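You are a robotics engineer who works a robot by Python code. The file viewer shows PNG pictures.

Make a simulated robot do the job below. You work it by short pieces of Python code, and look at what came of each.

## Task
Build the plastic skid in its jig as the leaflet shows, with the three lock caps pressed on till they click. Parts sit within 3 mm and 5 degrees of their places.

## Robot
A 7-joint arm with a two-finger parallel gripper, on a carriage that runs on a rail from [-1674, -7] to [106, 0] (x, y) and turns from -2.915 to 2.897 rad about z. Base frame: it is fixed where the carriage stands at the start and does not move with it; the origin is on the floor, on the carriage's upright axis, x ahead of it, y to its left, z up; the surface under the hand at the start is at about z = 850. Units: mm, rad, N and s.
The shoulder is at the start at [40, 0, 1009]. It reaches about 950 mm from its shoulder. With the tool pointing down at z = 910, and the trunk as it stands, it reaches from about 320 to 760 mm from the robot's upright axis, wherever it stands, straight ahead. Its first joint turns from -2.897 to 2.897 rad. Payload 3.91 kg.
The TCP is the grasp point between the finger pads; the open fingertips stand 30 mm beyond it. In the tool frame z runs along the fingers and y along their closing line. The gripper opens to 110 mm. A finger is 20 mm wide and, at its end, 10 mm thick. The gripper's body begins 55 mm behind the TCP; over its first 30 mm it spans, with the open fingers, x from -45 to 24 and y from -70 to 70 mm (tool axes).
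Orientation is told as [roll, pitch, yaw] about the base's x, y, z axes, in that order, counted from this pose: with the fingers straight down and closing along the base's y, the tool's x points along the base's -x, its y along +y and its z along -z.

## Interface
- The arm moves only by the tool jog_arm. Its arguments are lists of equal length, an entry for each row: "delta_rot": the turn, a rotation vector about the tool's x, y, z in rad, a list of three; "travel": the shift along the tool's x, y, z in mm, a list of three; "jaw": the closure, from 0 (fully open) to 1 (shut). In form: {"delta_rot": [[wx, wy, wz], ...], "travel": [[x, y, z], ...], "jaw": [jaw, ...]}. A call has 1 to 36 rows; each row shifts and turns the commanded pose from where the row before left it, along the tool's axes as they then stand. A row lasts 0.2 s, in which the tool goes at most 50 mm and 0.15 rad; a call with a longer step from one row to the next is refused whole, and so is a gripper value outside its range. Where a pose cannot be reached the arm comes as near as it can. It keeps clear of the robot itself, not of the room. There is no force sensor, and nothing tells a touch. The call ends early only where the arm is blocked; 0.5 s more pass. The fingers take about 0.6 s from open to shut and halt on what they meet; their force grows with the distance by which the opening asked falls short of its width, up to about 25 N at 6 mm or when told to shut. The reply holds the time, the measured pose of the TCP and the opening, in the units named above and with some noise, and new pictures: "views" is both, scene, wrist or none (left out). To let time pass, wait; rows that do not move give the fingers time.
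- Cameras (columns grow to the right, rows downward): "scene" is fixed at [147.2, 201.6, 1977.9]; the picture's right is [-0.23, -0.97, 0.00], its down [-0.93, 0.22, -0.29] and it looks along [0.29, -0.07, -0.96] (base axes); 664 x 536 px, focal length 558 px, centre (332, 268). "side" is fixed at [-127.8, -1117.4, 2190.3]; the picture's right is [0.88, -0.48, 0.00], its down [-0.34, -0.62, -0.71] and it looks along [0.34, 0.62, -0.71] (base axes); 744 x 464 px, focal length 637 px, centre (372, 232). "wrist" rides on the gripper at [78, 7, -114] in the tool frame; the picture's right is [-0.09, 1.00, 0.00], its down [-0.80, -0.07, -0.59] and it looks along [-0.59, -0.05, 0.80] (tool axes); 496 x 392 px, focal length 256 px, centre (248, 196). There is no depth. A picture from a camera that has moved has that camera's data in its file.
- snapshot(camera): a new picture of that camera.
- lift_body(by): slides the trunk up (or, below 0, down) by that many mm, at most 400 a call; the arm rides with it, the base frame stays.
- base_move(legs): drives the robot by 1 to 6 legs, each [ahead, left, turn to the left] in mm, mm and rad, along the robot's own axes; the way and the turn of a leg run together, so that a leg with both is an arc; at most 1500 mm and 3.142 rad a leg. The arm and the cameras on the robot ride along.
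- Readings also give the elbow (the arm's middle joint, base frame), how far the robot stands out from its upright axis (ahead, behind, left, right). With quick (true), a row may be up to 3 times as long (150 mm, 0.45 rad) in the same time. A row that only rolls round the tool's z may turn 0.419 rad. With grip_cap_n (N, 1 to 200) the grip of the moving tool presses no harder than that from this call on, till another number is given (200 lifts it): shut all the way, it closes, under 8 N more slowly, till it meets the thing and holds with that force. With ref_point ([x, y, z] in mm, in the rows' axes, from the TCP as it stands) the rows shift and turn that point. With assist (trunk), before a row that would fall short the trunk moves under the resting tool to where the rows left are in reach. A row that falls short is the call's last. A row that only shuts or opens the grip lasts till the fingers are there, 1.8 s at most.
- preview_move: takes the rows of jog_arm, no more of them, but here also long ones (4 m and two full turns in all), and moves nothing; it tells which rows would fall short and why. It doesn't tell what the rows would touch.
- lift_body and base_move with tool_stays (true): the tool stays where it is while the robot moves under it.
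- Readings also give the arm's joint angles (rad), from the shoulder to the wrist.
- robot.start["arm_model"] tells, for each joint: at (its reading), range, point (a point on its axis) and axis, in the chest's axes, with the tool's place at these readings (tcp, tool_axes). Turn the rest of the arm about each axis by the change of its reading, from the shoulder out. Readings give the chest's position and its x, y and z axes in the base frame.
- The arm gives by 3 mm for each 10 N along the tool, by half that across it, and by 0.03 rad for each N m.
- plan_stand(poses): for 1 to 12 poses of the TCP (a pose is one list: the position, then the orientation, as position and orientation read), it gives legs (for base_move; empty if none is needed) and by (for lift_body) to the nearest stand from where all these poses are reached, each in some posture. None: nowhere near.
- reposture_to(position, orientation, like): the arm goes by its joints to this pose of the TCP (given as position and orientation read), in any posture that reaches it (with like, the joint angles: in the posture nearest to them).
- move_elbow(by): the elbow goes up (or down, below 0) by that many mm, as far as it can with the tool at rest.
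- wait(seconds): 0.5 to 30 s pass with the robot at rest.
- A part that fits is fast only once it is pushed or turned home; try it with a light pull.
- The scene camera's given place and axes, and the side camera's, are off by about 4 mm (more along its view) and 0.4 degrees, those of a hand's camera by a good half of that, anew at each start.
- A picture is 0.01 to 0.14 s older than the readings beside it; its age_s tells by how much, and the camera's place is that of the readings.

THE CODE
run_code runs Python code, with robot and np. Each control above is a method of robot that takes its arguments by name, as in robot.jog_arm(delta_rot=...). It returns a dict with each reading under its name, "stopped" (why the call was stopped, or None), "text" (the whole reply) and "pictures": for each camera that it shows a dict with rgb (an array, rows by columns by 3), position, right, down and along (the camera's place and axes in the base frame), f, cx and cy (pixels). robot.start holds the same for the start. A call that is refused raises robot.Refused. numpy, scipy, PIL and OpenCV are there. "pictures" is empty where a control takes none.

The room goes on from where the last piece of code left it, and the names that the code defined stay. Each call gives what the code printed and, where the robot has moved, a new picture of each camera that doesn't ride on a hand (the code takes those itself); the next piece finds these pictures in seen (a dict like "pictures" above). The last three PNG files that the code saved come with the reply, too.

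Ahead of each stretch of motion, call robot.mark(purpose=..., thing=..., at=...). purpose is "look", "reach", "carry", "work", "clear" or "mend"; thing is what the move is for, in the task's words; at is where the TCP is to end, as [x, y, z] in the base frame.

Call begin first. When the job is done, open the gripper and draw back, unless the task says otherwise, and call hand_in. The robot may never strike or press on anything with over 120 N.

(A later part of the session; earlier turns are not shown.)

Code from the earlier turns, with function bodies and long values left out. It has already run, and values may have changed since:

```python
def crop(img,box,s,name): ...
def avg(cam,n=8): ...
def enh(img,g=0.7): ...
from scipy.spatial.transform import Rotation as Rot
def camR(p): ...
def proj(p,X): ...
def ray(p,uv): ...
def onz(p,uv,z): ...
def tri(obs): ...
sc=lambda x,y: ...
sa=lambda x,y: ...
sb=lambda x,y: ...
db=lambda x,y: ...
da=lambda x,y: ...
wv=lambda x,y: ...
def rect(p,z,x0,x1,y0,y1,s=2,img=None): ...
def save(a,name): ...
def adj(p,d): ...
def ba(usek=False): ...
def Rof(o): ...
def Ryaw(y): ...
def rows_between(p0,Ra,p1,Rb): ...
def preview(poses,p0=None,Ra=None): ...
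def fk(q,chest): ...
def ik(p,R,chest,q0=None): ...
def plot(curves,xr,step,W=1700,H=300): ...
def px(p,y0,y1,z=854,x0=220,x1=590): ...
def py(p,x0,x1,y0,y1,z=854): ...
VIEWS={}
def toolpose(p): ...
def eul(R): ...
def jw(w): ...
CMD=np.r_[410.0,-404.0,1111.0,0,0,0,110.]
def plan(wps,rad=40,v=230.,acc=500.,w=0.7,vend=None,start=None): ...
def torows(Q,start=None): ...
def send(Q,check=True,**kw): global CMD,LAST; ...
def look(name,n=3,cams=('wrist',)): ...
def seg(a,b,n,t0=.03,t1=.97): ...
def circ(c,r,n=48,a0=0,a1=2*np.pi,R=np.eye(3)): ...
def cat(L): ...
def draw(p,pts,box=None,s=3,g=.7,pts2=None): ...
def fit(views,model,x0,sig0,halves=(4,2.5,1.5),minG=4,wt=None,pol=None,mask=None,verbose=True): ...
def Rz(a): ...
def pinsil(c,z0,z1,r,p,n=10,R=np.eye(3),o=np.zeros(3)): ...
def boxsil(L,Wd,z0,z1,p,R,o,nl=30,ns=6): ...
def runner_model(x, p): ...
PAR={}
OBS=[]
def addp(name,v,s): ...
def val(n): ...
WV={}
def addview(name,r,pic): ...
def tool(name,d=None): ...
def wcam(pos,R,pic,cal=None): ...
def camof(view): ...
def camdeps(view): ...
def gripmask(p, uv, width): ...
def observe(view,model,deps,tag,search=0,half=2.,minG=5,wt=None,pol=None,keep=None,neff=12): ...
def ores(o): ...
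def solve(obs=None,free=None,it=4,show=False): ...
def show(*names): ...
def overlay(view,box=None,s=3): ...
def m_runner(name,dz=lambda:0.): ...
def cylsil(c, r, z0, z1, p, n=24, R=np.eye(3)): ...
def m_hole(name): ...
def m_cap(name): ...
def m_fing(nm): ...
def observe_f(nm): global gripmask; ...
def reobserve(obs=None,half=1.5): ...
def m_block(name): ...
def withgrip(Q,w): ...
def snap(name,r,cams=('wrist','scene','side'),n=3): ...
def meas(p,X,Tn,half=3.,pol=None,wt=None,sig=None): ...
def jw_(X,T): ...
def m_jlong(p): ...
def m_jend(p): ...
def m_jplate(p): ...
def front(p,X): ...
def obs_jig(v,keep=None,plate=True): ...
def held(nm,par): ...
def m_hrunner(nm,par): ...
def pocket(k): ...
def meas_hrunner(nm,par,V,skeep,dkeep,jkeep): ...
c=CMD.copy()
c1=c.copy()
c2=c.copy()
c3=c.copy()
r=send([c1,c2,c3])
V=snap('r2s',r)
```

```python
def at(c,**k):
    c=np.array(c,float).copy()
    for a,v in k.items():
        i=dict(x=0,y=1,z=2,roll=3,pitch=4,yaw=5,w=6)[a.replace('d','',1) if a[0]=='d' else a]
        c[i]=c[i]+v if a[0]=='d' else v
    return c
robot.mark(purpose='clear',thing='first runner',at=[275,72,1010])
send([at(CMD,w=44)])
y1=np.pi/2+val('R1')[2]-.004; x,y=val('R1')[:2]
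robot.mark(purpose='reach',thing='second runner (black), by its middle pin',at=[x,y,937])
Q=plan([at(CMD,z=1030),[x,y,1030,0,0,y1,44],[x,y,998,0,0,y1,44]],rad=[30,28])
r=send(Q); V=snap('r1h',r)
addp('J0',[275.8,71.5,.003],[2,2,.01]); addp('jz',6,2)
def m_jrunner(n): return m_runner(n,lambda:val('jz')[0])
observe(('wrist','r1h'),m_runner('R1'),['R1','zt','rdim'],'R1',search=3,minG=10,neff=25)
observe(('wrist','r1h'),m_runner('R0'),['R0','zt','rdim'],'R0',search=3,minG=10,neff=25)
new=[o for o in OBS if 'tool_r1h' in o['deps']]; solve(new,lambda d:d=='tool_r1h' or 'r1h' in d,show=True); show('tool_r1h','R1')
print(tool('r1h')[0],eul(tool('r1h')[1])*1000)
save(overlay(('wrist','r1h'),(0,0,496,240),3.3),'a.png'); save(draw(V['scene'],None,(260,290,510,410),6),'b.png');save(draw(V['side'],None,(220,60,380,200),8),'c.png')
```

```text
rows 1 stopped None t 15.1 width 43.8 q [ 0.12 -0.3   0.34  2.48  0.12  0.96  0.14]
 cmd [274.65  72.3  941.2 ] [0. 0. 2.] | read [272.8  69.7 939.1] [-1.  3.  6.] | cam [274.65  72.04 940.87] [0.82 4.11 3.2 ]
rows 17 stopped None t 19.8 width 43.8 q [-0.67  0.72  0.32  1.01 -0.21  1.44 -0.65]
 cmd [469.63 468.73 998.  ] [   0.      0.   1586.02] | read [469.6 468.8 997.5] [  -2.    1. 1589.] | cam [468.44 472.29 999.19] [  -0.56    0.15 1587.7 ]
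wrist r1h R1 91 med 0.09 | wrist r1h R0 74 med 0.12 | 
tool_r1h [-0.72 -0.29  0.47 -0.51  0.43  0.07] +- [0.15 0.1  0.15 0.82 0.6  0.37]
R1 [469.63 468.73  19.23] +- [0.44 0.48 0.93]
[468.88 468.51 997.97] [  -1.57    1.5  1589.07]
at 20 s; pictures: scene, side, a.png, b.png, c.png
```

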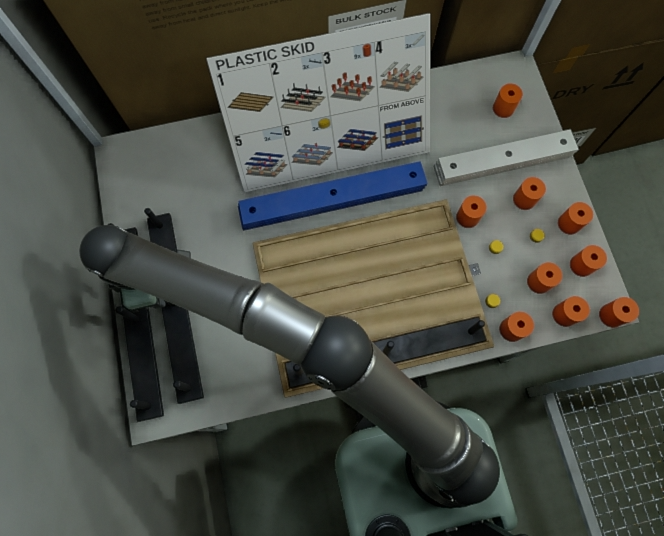

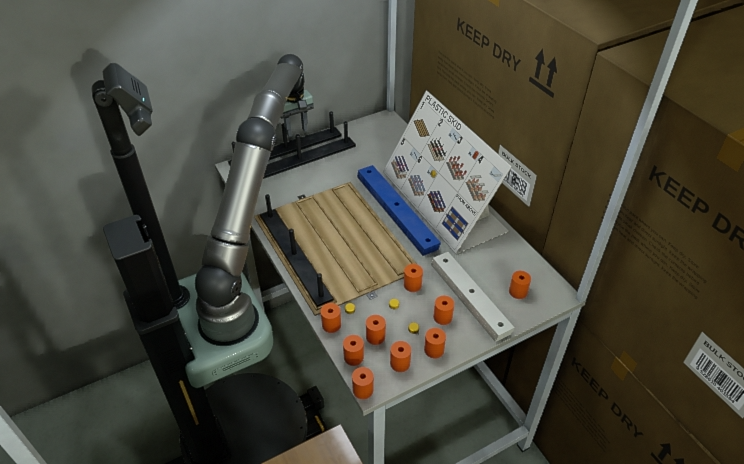

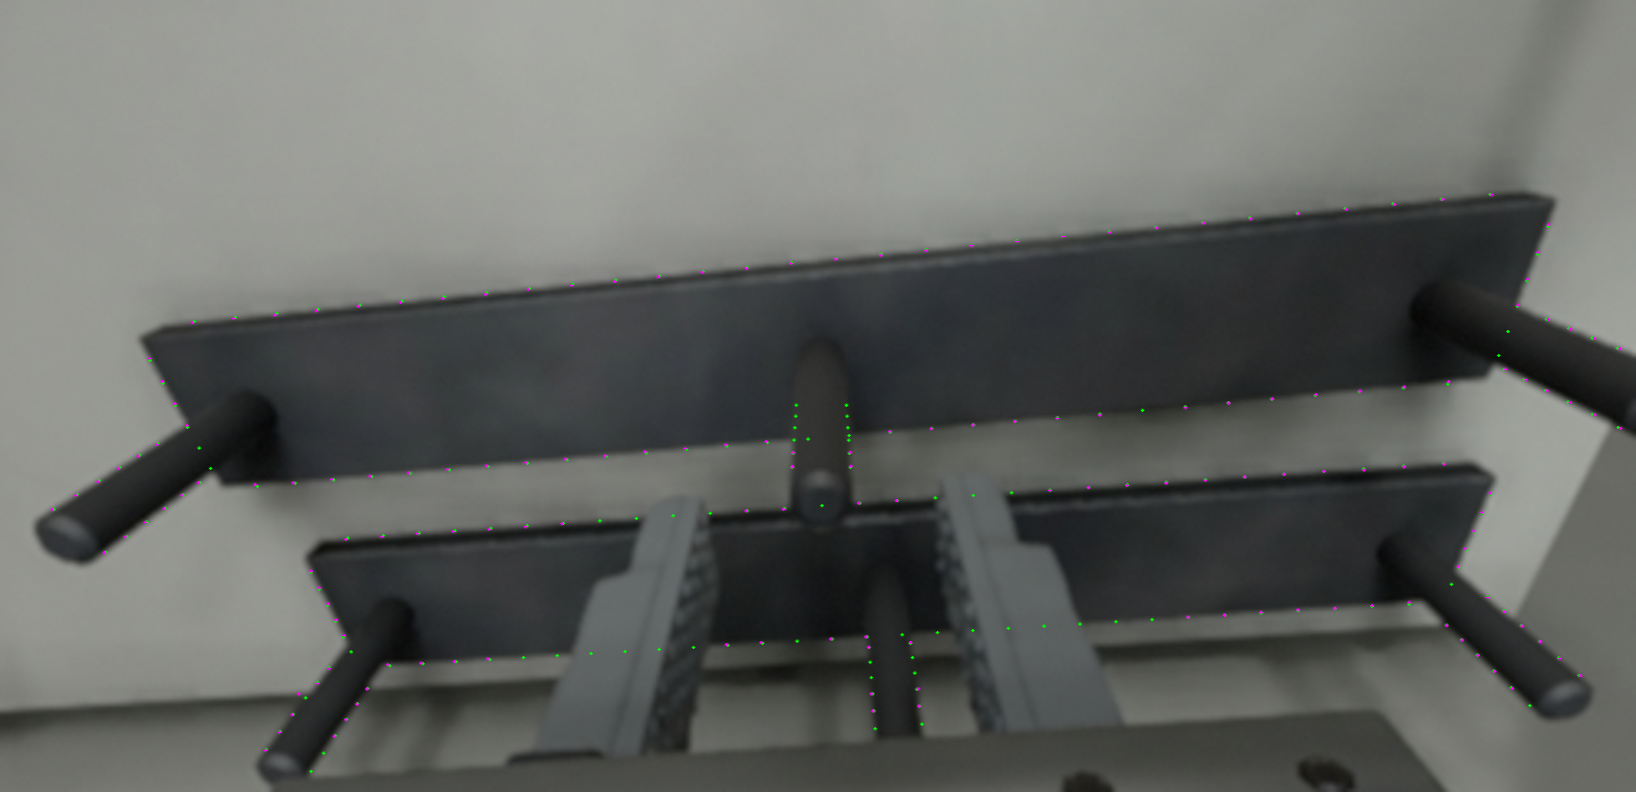

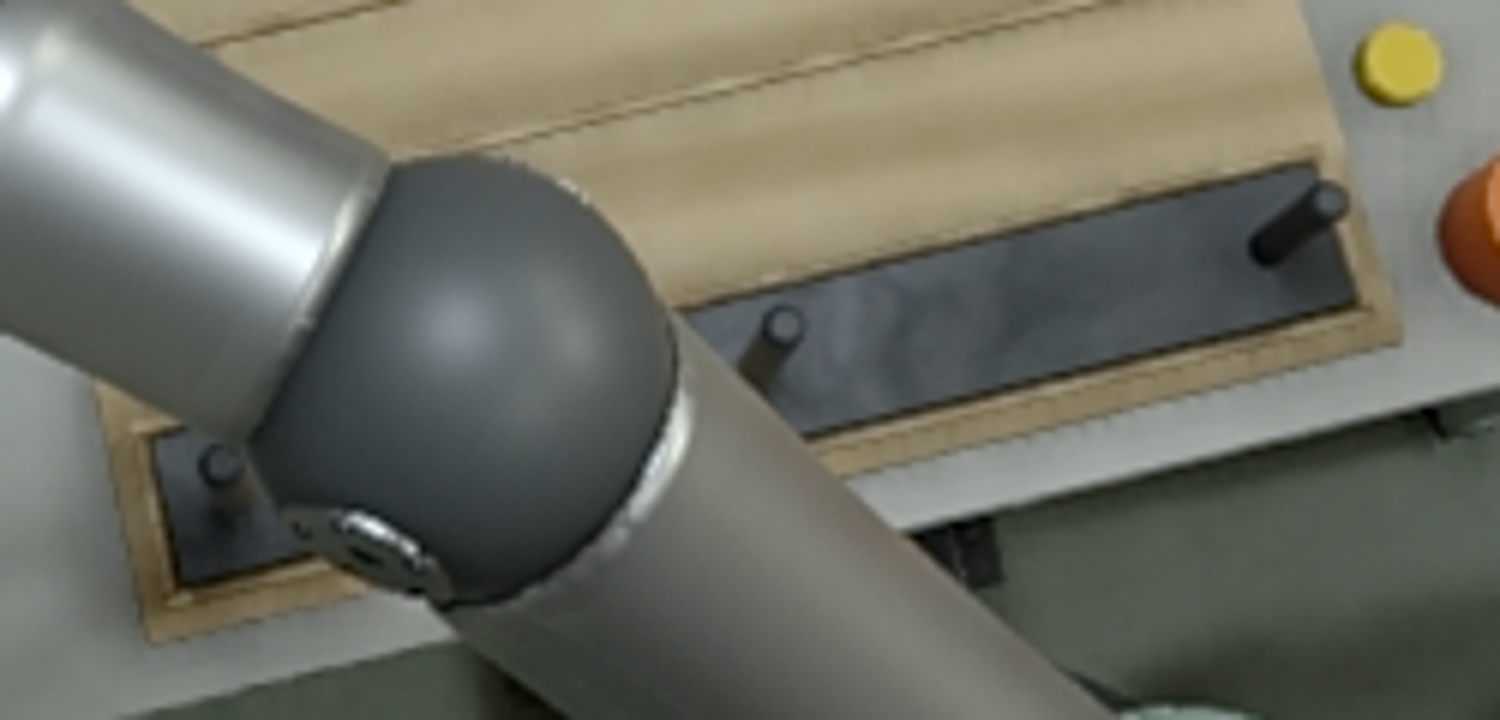

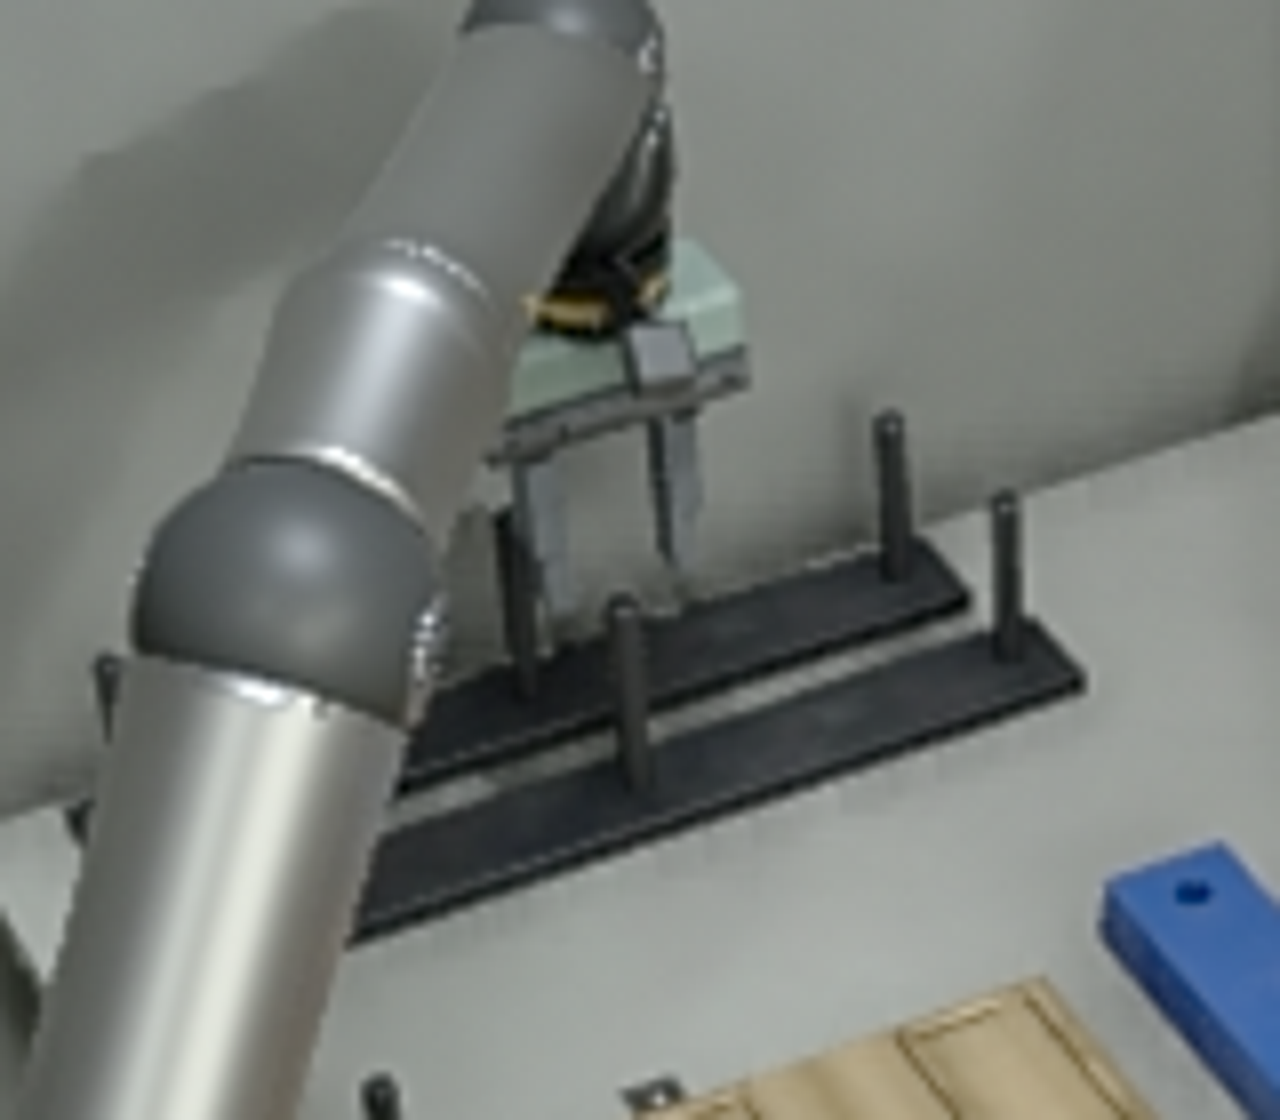

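```python
r=send(withgrip(plan([at(CMD,dx=.7,dy=.2,z=937,w=30)],v=150),0))
V=snap('r1g',r,('wrist',)); assert 8<r['gripper_width']<15
px_,py_,_=pocket(0)
robot.mark(purpose='carry',thing='second runner to the middle pocket of the jig',at=[px_,py_,943])
Q=plan([at(CMD,z=1003),[px_-.7,py_+.6,1003,0,0,.002,0],[px_-.7,py_+.6,957,0,0,.002,0]],rad=[35,30],w=.6)
r=send(Q); V=snap('r1p',r)
addp('hR1',[-1,0,75,0,0,0],[2,.5,1.5,.02,.02,.02])
save(draw(WV['r1p']['pic'],None,(0,0,496,240),3.3),'a.png')
```

```text
rows 5 stopped None t 21.5 width 13.5 q [-0.66  0.74  0.31  1.14 -0.22  1.29 -0.63]
 cmd [470.33 468.93 937.  ] [   0.      0.   1586.02] | read [469.6 467.6 936.4] [  -1.    1. 1589.] | cam [469.7  470.16 937.77] [   0.34    0.35 1586.92]
rows 18 stopped None t 25.5 width 13.6 q [-0.25  0.02 -0.05  2.13 -0.    0.98  0.19]
 cmd [400.38  72.13 957.  ] [0. 0. 2.] | read [400.9  70.8 956.5] [-1. -2.  6.] | cam [400.92  72.16 956.81] [-1.3  -2.56  3.92]
at 25 s; pictures: scene, side, a.png
```

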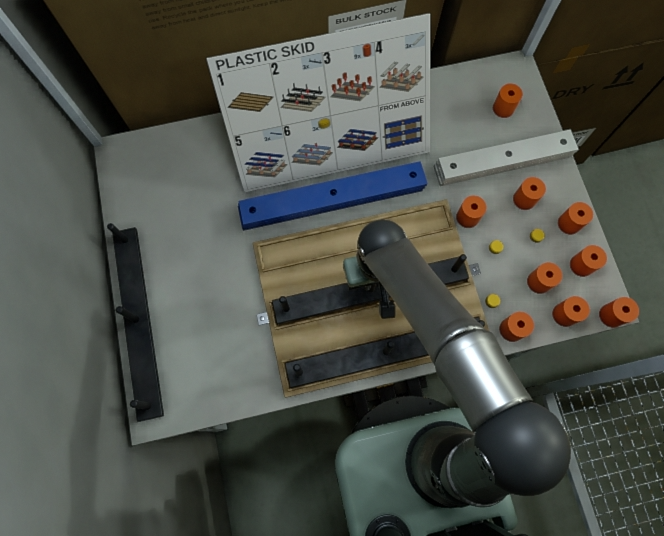

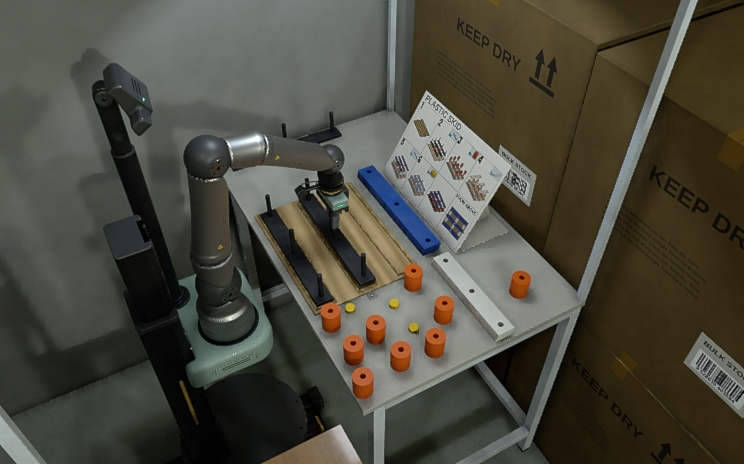

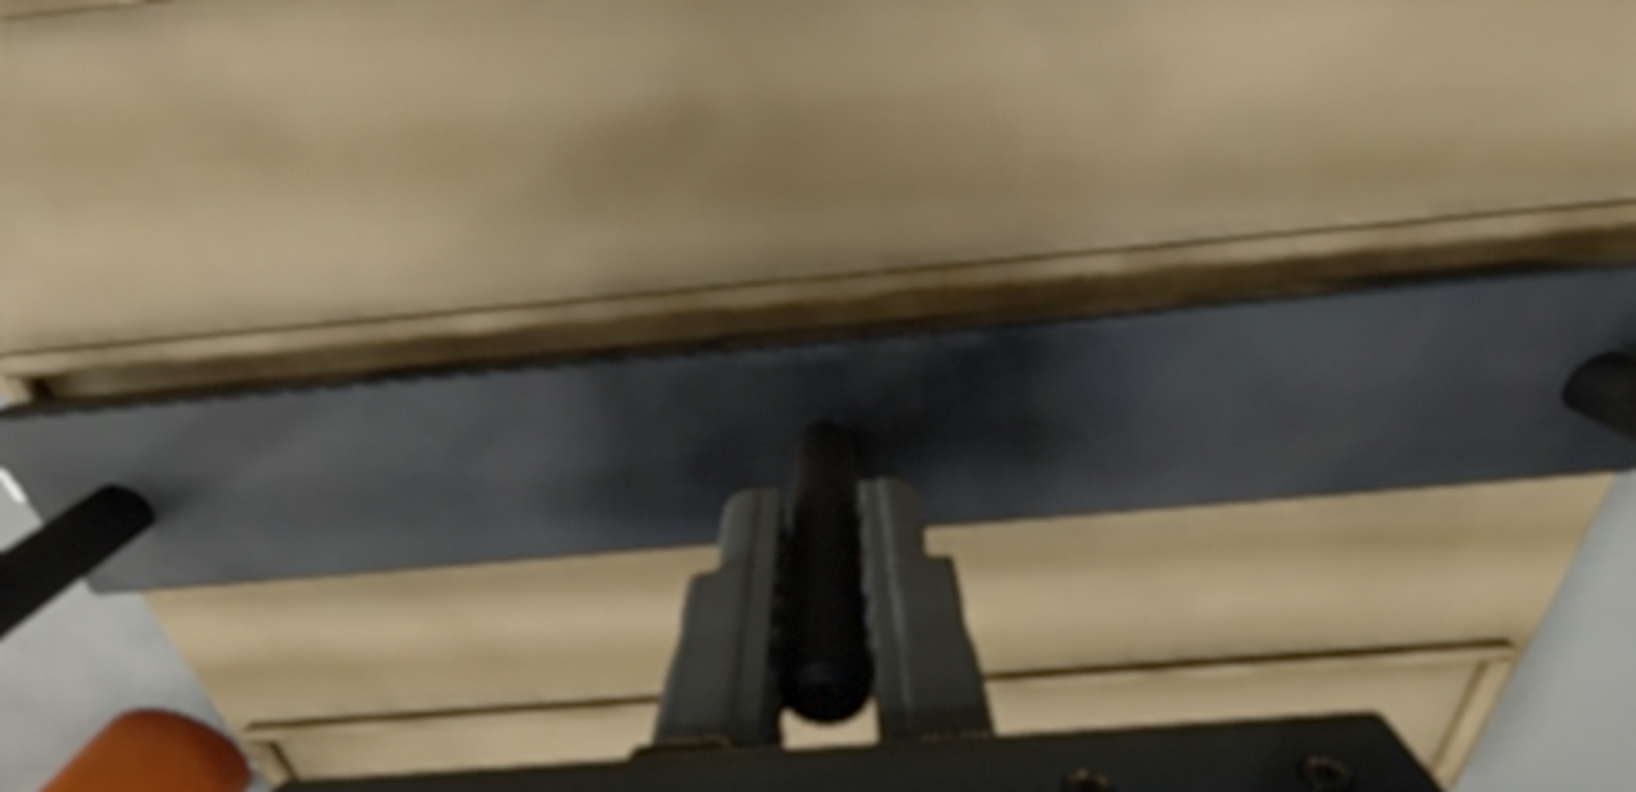

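```python
PAR['jdim']['m'][4]=6; PAR['jdim']['s'][4]=.5; PAR['jdim']['m'][5]=4
PAR['jdim']['m'][0]=125; PAR['jdim']['s'][0]=.2
o,R=meas_hrunner('r1p','hR1',V,lambda p,X:((proj(p,X)[:,0]<344)|(proj(p,X)[:,0]>448))&(X[:,0]>388),lambda p,X:(proj(p,X)[:,1]>238),lambda p,X:((X[:,0]>350)&(X[:,0]<376))|((X[:,0]>460)&(X[:,0]<515)))
solve(); o,R=held('r1p','hR1'); print(o,Rot.from_matrix(R).as_euler('xyz')*1000,pocket(0),val('jig')[2]); show('hR1','tool_r1p','jdim','zt','cal_wrist')
save(overlay(('wrist','r1p'),(0,0,496,240),3.3),'a.png')
```

```text
wrist r1p h 51 med 0.07 | wrist r1p jl 37 med 0.06 | wrist r1p jp 9 med 0.06 | scene  h 55 med 0.13 | side  h 45 med 0.15 | 
runner top [403.17  70.41 880.61] [-2.81 -3.73  6.93]
hR1 [-1.42  0.19 74.89  1.37 -1.85 -1.02] +- [0.21 0.25 0.54 2.08 3.82 0.96]
tool_r1p [ 0.71 -0.48 -1.   -0.44  0.11 -0.1 ] +- [0.12 0.25 0.22 0.71 0.96 0.43]
[403.02  70.48 880.91] [-2.15 -3.21  7.05] [400.97  71.69 856.55] 0.00425546229304343
hR1 [-1.41  0.15 74.9   0.75 -1.26 -1.13] +- [0.28 0.27 0.63 2.15 4.02 1.2 ]
tool_r1p [ 0.56 -0.37 -0.69 -0.4   0.05 -0.08] +- [0.28 0.34 0.34 0.75 0.96 0.57]
jdim [125.06  51.8    4.62 401.99   5.55   6.  ] +- [0.12 0.51 0.35 0.78 0.38 0.65]
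zt [851.] +- [0.54]
cal_wrist [-0.92 -0.07 -2.83  2.17  3.04 -2.14] +- [0.12 0.24 0.41 1.04 0.68 0.58]
at 25 s; pictures: a.png
```

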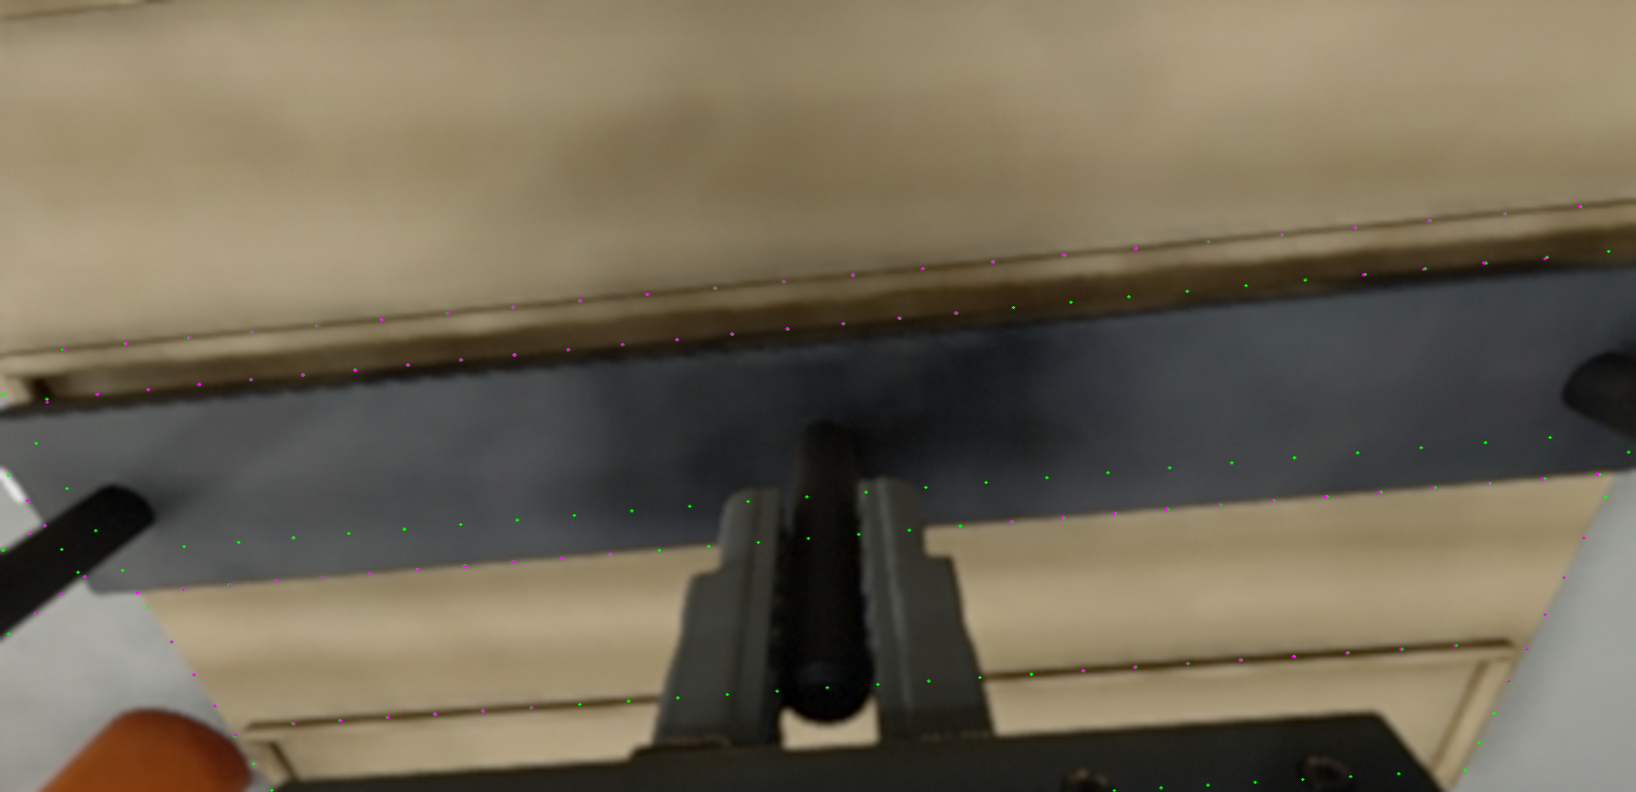

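```python
c=at(CMD,dx=-2.0,dy=1.2,dyaw=-.004)
r=send([at(c,dz=-3),at(c,dz=-5.5),at(c,dz=-8),at(c,dz=-11.5),at(c,dz=-14.8)]); V=snap('r1s',r)
addp('hR1s',val('hR1'),[1,1,1.5,.01,.01,.01])
o,R=meas_hrunner('r1s','hR1s',V,lambda p,X:((proj(p,X)[:,0]<344)|(proj(p,X)[:,0]>448))&(X[:,0]>388),lambda p,X:(proj(p,X)[:,1]>242),lambda p,X:((X[:,0]>350)&(X[:,0]<374))|((X[:,0]>460)&(X[:,0]<515)))
save(draw(WV['r1s']['pic'],None,(0,40,496,240),3.3),'a.png'); save(draw(V['scene'],None,(250,230,500,350),6),'b.png')
```

```text
rows 5 stopped None t 26.7 width 13.6 q [-0.24  0.03 -0.05  2.15  0.01  0.95  0.18]
 cmd [398.38  73.33 942.2 ] [ 0.  0. -2.] | read [398.6  71.6 945.7] [11. -1.  7.] | cam [399.3   73.24 946.82] [11.11 -2.49  3.43]
wrist r1s h 58 med 0.14 | wrist r1s jl 37 med 0.05 | wrist r1s jp 7 med 0.17 | scene  h 54 med 0.22 | side  h 48 med 0.09 | 
runner top [399.63  72.49 873.17] [17.05  2.62  9.91]
hR1s [-0.37  0.42 73.36 -6.4   3.84 -3.56] +- [0.19 0.26 0.51 1.93 3.77 0.83]
tool_r1s [ 0.57 -0.31  0.82 -0.35 -0.17 -0.71] +- [0.12 0.26 0.22 0.73 0.96 0.44]
at 27 s; pictures: scene, side, a.png, b.png
```

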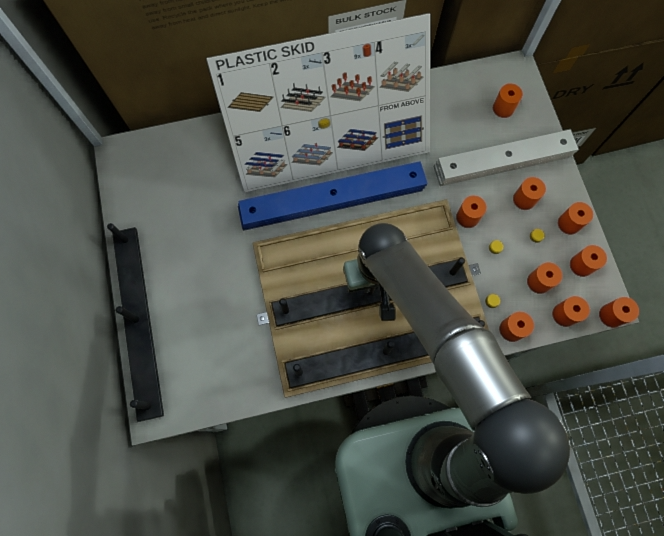

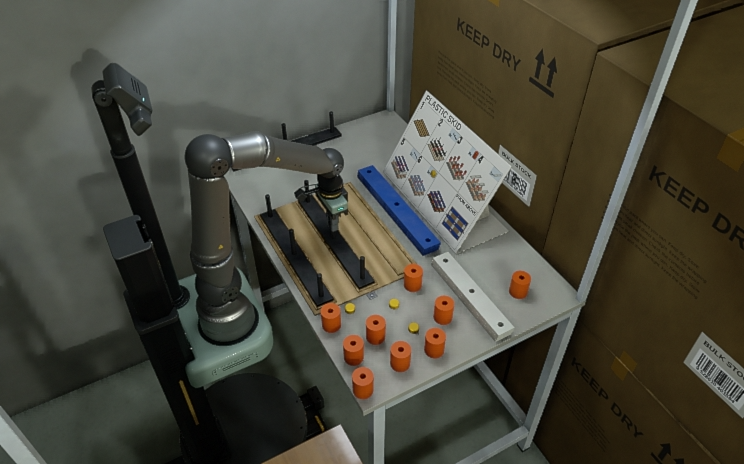

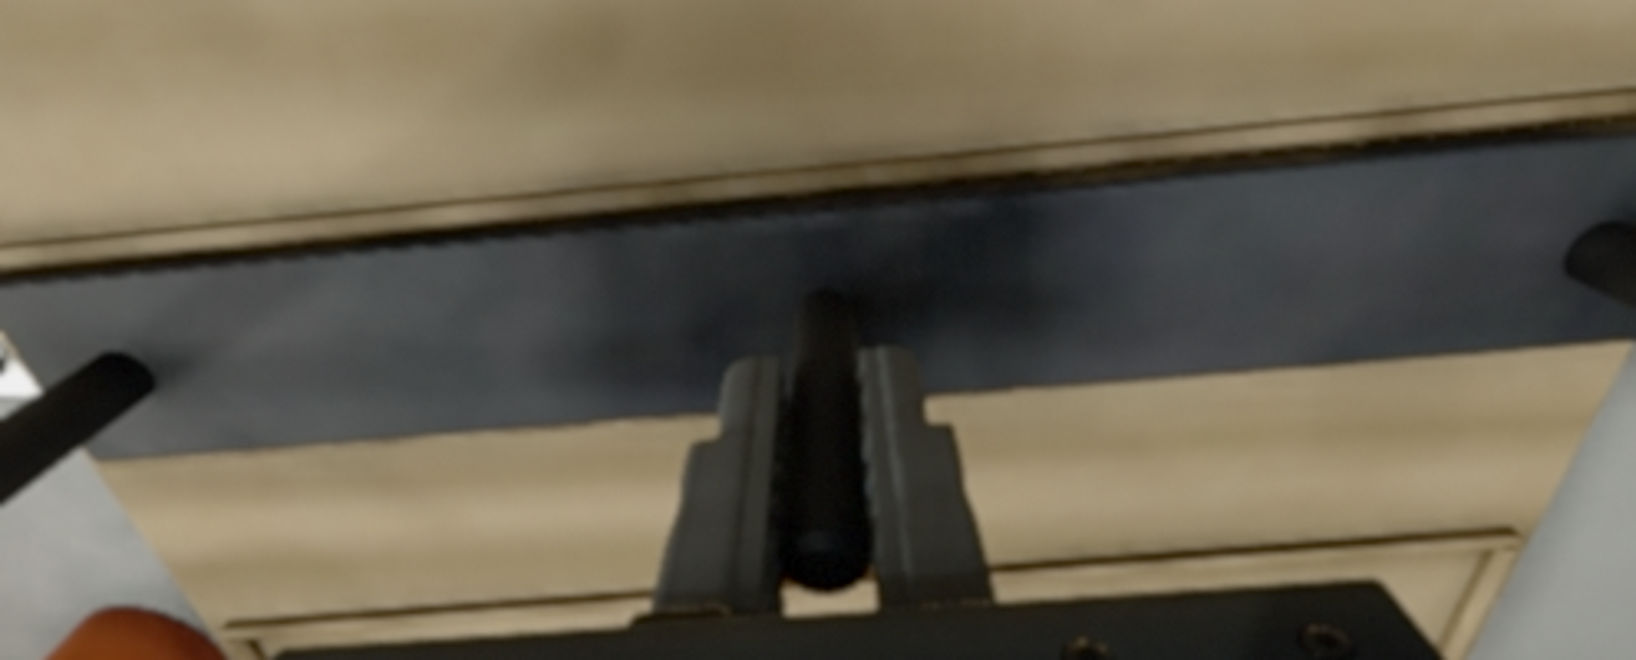

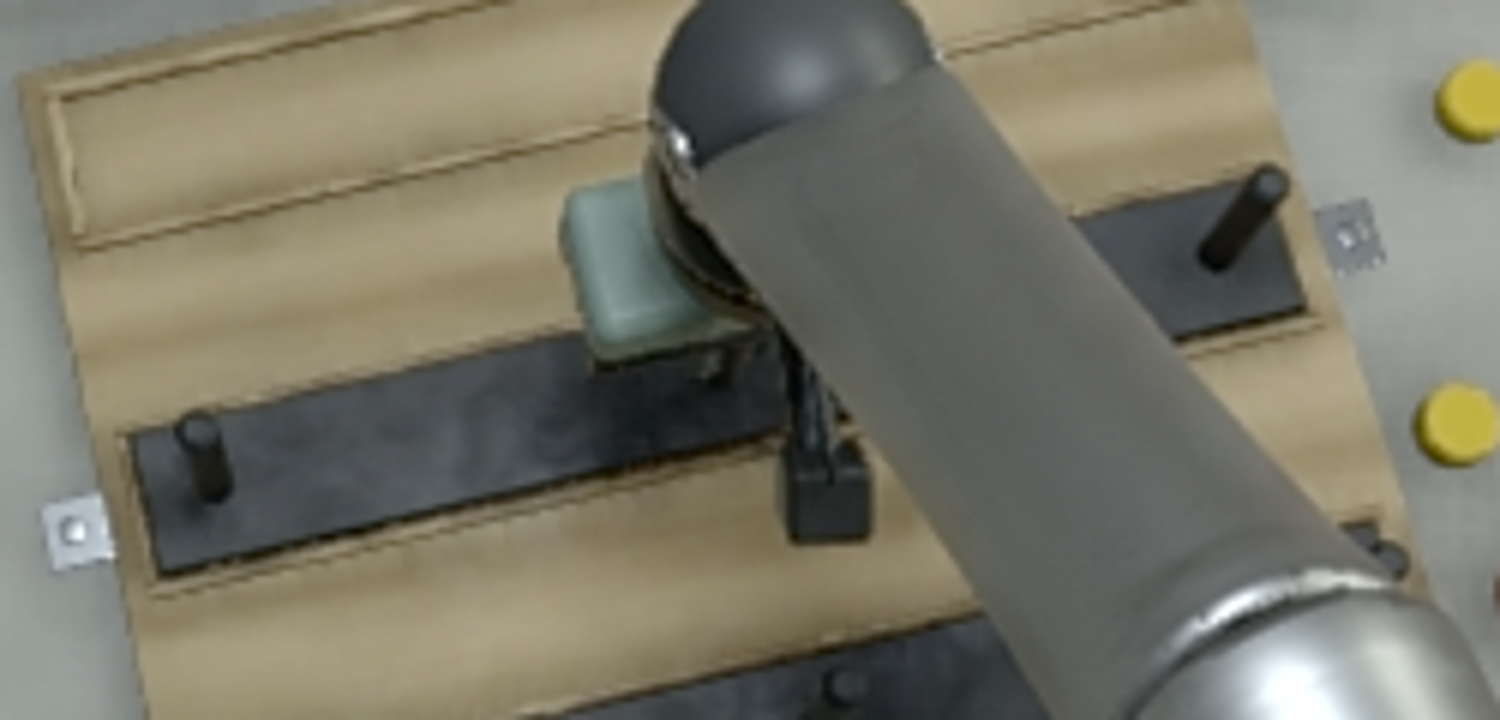

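```python
def m_hrunner(nm,par):
    def f(p):
        o,R=held(nm,par); R=R@Rz(np.pi/2); L,Wd,th,pi,rp=val('rdim')
        return cat([boxsil(L,Wd,0,0,p,R,o)]+[pinsil((k*pi,0),25,78,rp,p,8,R,o) for k in(-1,1)])
    return f
def notnear(p,X,c): return X[:,0]>c-15
def meas_hrunner(nm,par,V,skeep,dkeep,jkeep):
    c=held(nm,par)[0][0]
    observe(('wrist',nm),m_hrunner(nm,par),[par,'rdim'],'h',search=1,minG=6,neff=25,keep=lambda p,X:X[:,0]>c-20)
    obs_jig(('wrist',nm),jkeep)
    if skeep: observe(('scene',V['scene']),m_hrunner(nm,par),[par,'rdim','tool_'+nm],'h',search=1,minG=10,neff=15,keep=lambda p,X:skeep(p,X)&(X[:,0]>c-20))
    if dkeep: observe(('side',V['side']),m_hrunner(nm,par),[par,'rdim','tool_'+nm],'h',search=1,minG=10,neff=15,keep=lambda p,X:dkeep(p,X)&(X[:,0]>c-20)&(X[:,1]>-120))
    new=[o for o in OBS if 'tool_'+nm in o['deps']]
    fr=lambda d:d in(par,'tool_'+nm) or (d.startswith('bias') and any(d==o['bn'] for o in new))
    solve(new,fr); new=reobserve(new); solve([o for o in new if o['ok'].sum()>=4],fr,show=True)
    o,R=held(nm,par); print('runner top',o,Rot.from_matrix(R).as_euler('xyz')*1000); show(par,'tool_'+nm)
    return o,R
sk1=lambda p,X:((proj(p,X)[:,0]<342)|(proj(p,X)[:,0]>448)); dk1=lambda p,X:(proj(p,X)[:,1]>242); jk1=lambda p,X:((X[:,0]>350)&(X[:,0]<374))|((X[:,0]>460)&(X[:,0]<515))
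robot.mark(purpose='mend',thing='second runner, caught on the pocket rim',at=[399.6,72.8,949.5])
r=send([at(CMD,dz=4.5),at(CMD,dz=7.3,dx=1.1,dy=-.5,dyaw=-.002)]); V=snap('r1t',r)
addp('hR1t',[-.8,.2,74.5,0,0,-.002],[1,.5,1,.01,.01,.01])
o,R=meas_hrunner('r1t','hR1t',V,sk1,dk1,jk1); print(pocket(0),val('jig')[2])
for nm,par in (('r1p','hR1'),('r1s','hR1s')): meas_hrunner(nm,par,VIEWS[nm],sk1,dk1,jk1)
save(overlay(('wrist','r1t'),(0,40,496,240),3.3),'a.png'); save(overlay(('scene',V['scene']),(250,230,500,350),6),'b.png')
```

```text
rows 2 stopped None t 27.5 width 13.6 q [-0.25  0.03 -0.05  2.15  0.    0.96  0.2 ]
 cmd [399.48  72.83 949.5 ] [ 0.  0. -4.] | read [399.   71.1 948.3] [ 4. -2. -1.] | cam [399.98  73.66 949.59] [ 0.76 -2.53 -1.65]
wrist r1t h 31 med 0.10 | wrist r1t jl 37 med 0.07 | wrist r1t jp 7 med 0.11 | scene  h 57 med 0.25 | side  h 26 med 0.08 | 
runner top [400.43  72.08 873.66] [ 3.37 -8.94  5.43]
hR1t [-1.46  0.5  74.76 -0.81 -6.98 -5.22] +- [0.28 0.24 0.56 2.56 2.79 1.45]
tool_r1t [-0.17  0.28  0.12 -1.41  0.06  1.23] +- [0.12 0.25 0.23 0.71 0.96 0.44]
[400.97  71.69 856.55] 0.00425546229304343
wrist r1p h 29 med 0.06 | wrist r1p jl 37 med 0.04 | wrist r1p jp 9 med 0.06 | scene  h 57 med 0.15 | side  h 26 med 0.14 | 
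runner top [402.91  70.57 881.16] [-1.44 -3.87  7.59]
hR1 [-1.3   0.22 74.66 -0.01 -1.94 -1.72] +- [0.34 0.25 0.68 2.98 3.35 1.67]
tool_r1p [ 0.57 -0.35 -0.68 -0.45  0.06 -0.13] +- [0.13 0.25 0.23 0.71 0.96 0.44]
wrist r1s h 29 med 0.12 | wrist r1s jl 37 med 0.04 | wrist r1s jp 7 med 0.15 | scene  h 57 med 0.16 | side  h 27 med 0.07 | 
runner top [400.49  72.32 871.82] [10.09  0.32  5.44]
hR1s [-1.34  0.24 74.59  0.67  1.42  0.9 ] +- [0.31 0.27 0.63 2.7  3.2  1.54]
tool_r1s [ 0.47 -0.33  0.71 -0.24 -0.11 -0.68] +- [0.12 0.26 0.23 0.73 0.96 0.45]
at 28 s; pictures: scene, side, a.png, b.png
```

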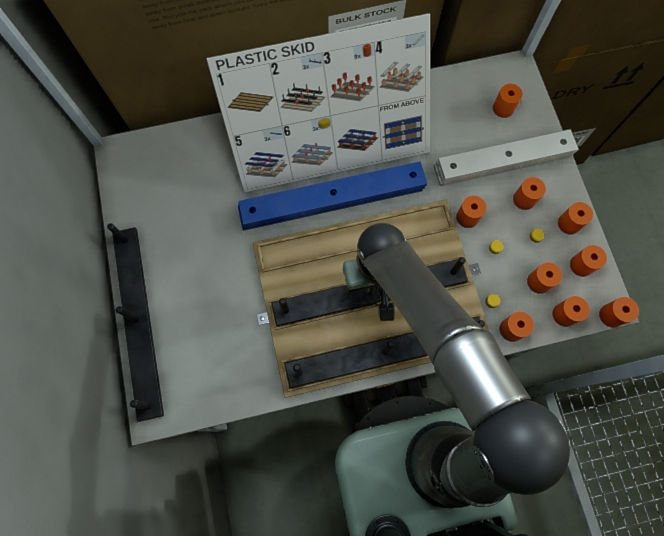

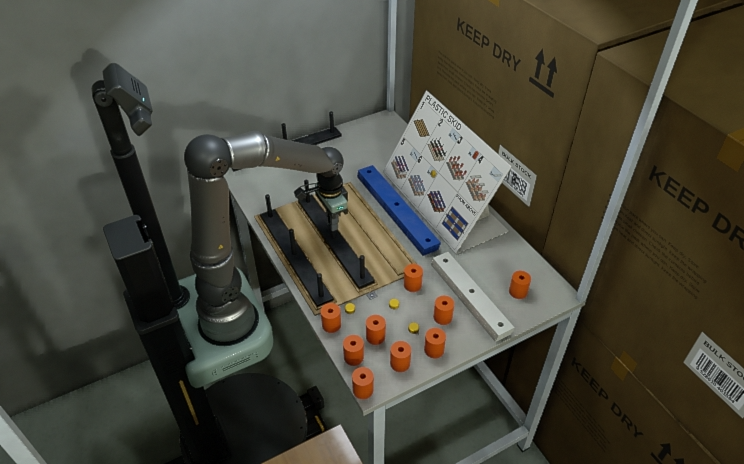

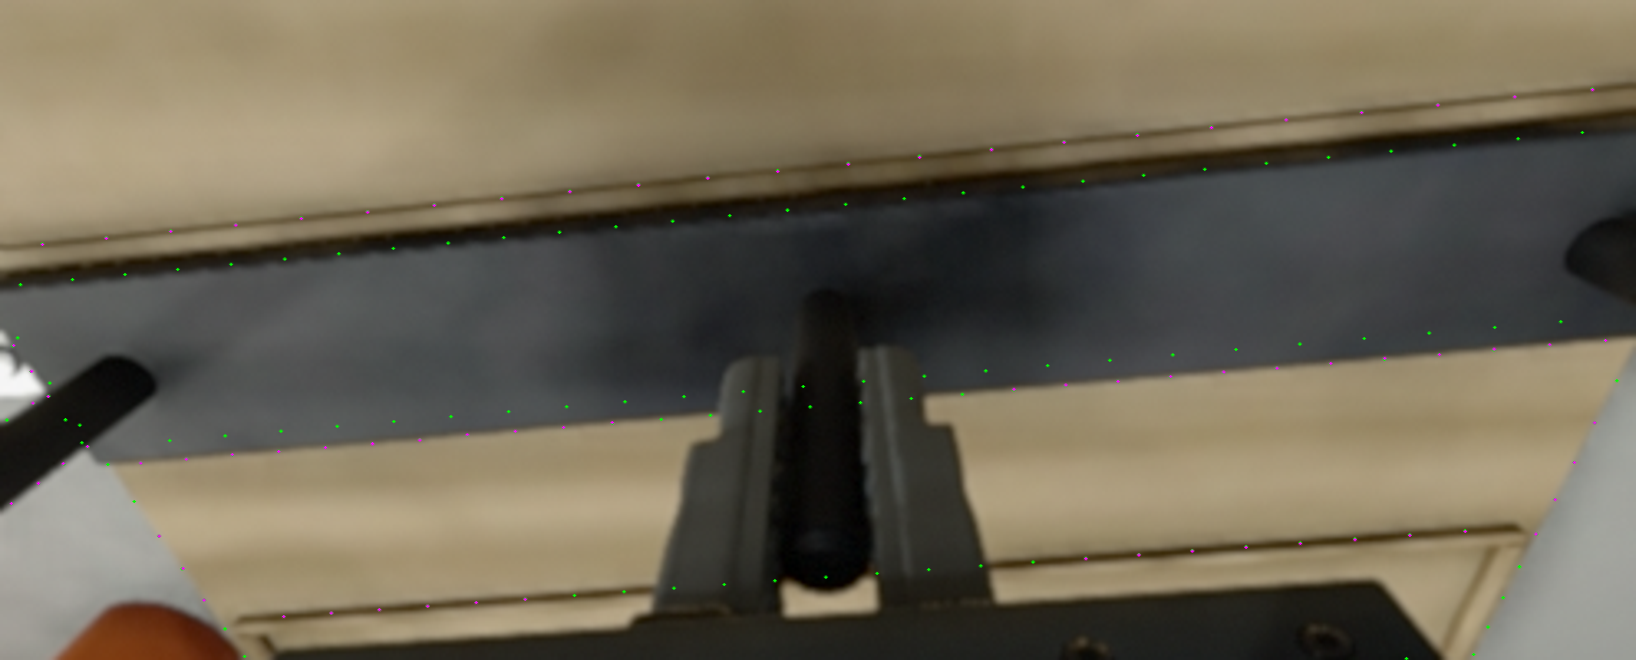

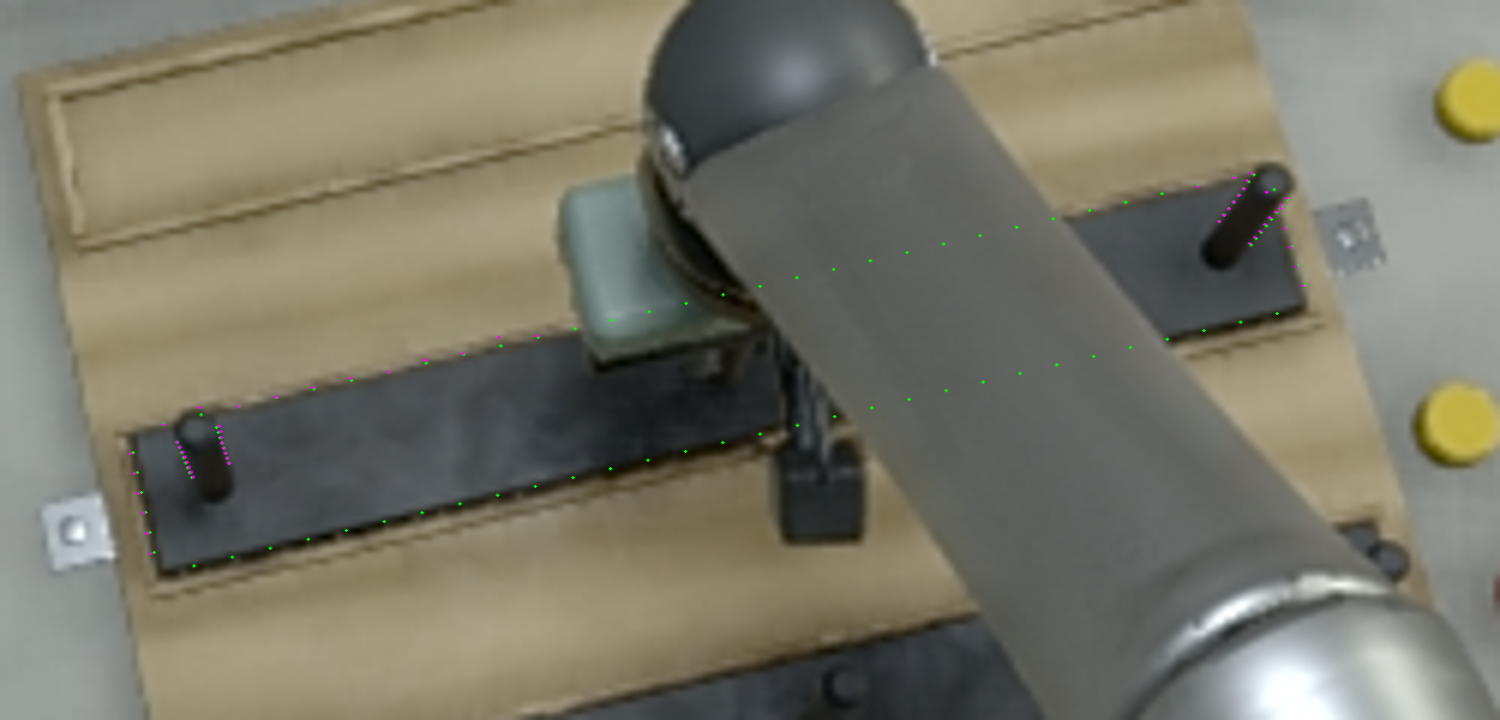

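```python
robot.mark(purpose='carry',thing='second runner into the middle pocket',at=[399.5,72.6,942.5])
c=at(CMD,dy=-.2)
r=send([at(c,dz=-1.5),at(c,dz=-3),at(c,dz=-5),at(c,dz=-7)]); V=snap('r1u',r)
addp('hR1u',val('hR1t'),[1,.5,1,.01,.01,.01])
o,R=meas_hrunner('r1u','hR1u',V,sk1,dk1,jk1); print(pocket(0),val('jig')[2],tool('r1u')[0])
save(draw(WV['r1u']['pic'],None,(0,40,496,240),3.3),'a.png'); save(draw(V['scene'],None,(250,230,500,350),6),'b.png')
```

```text
rows 4 stopped None t 28.5 width 13.6 q [-0.25  0.04 -0.05  2.15  0.    0.95  0.2 ]
 cmd [399.48  72.63 942.5 ] [ 0.  0. -4.] | read [399.5  70.9 943.6] [ 2.  0. -3.] | cam [399.18  73.14 945.27] [-0.02  1.66 -4.61]
wrist r1u h 31 med 0.08 | wrist r1u jl 35 med 0.05 | wrist r1u jp 7 med 0.13 | scene  h 55 med 0.25 | side  h 27 med 0.06 | 
runner top [400.86  71.7  869.1 ] [-0.26 -1.83  2.46]
hR1u [-1.44  0.42 74.67  1.5  -1.94 -4.43] +- [0.28 0.24 0.56 2.54 2.81 1.45]
tool_r1u [-0.07  0.29  0.17 -0.76  0.11  1.03] +- [0.12 0.26 0.23 0.74 0.96 0.43]
[400.97  71.69 856.55] 0.00425546229304343 [399.43  71.19 943.77]
at 29 s; pictures: scene, side, a.png, b.png
```

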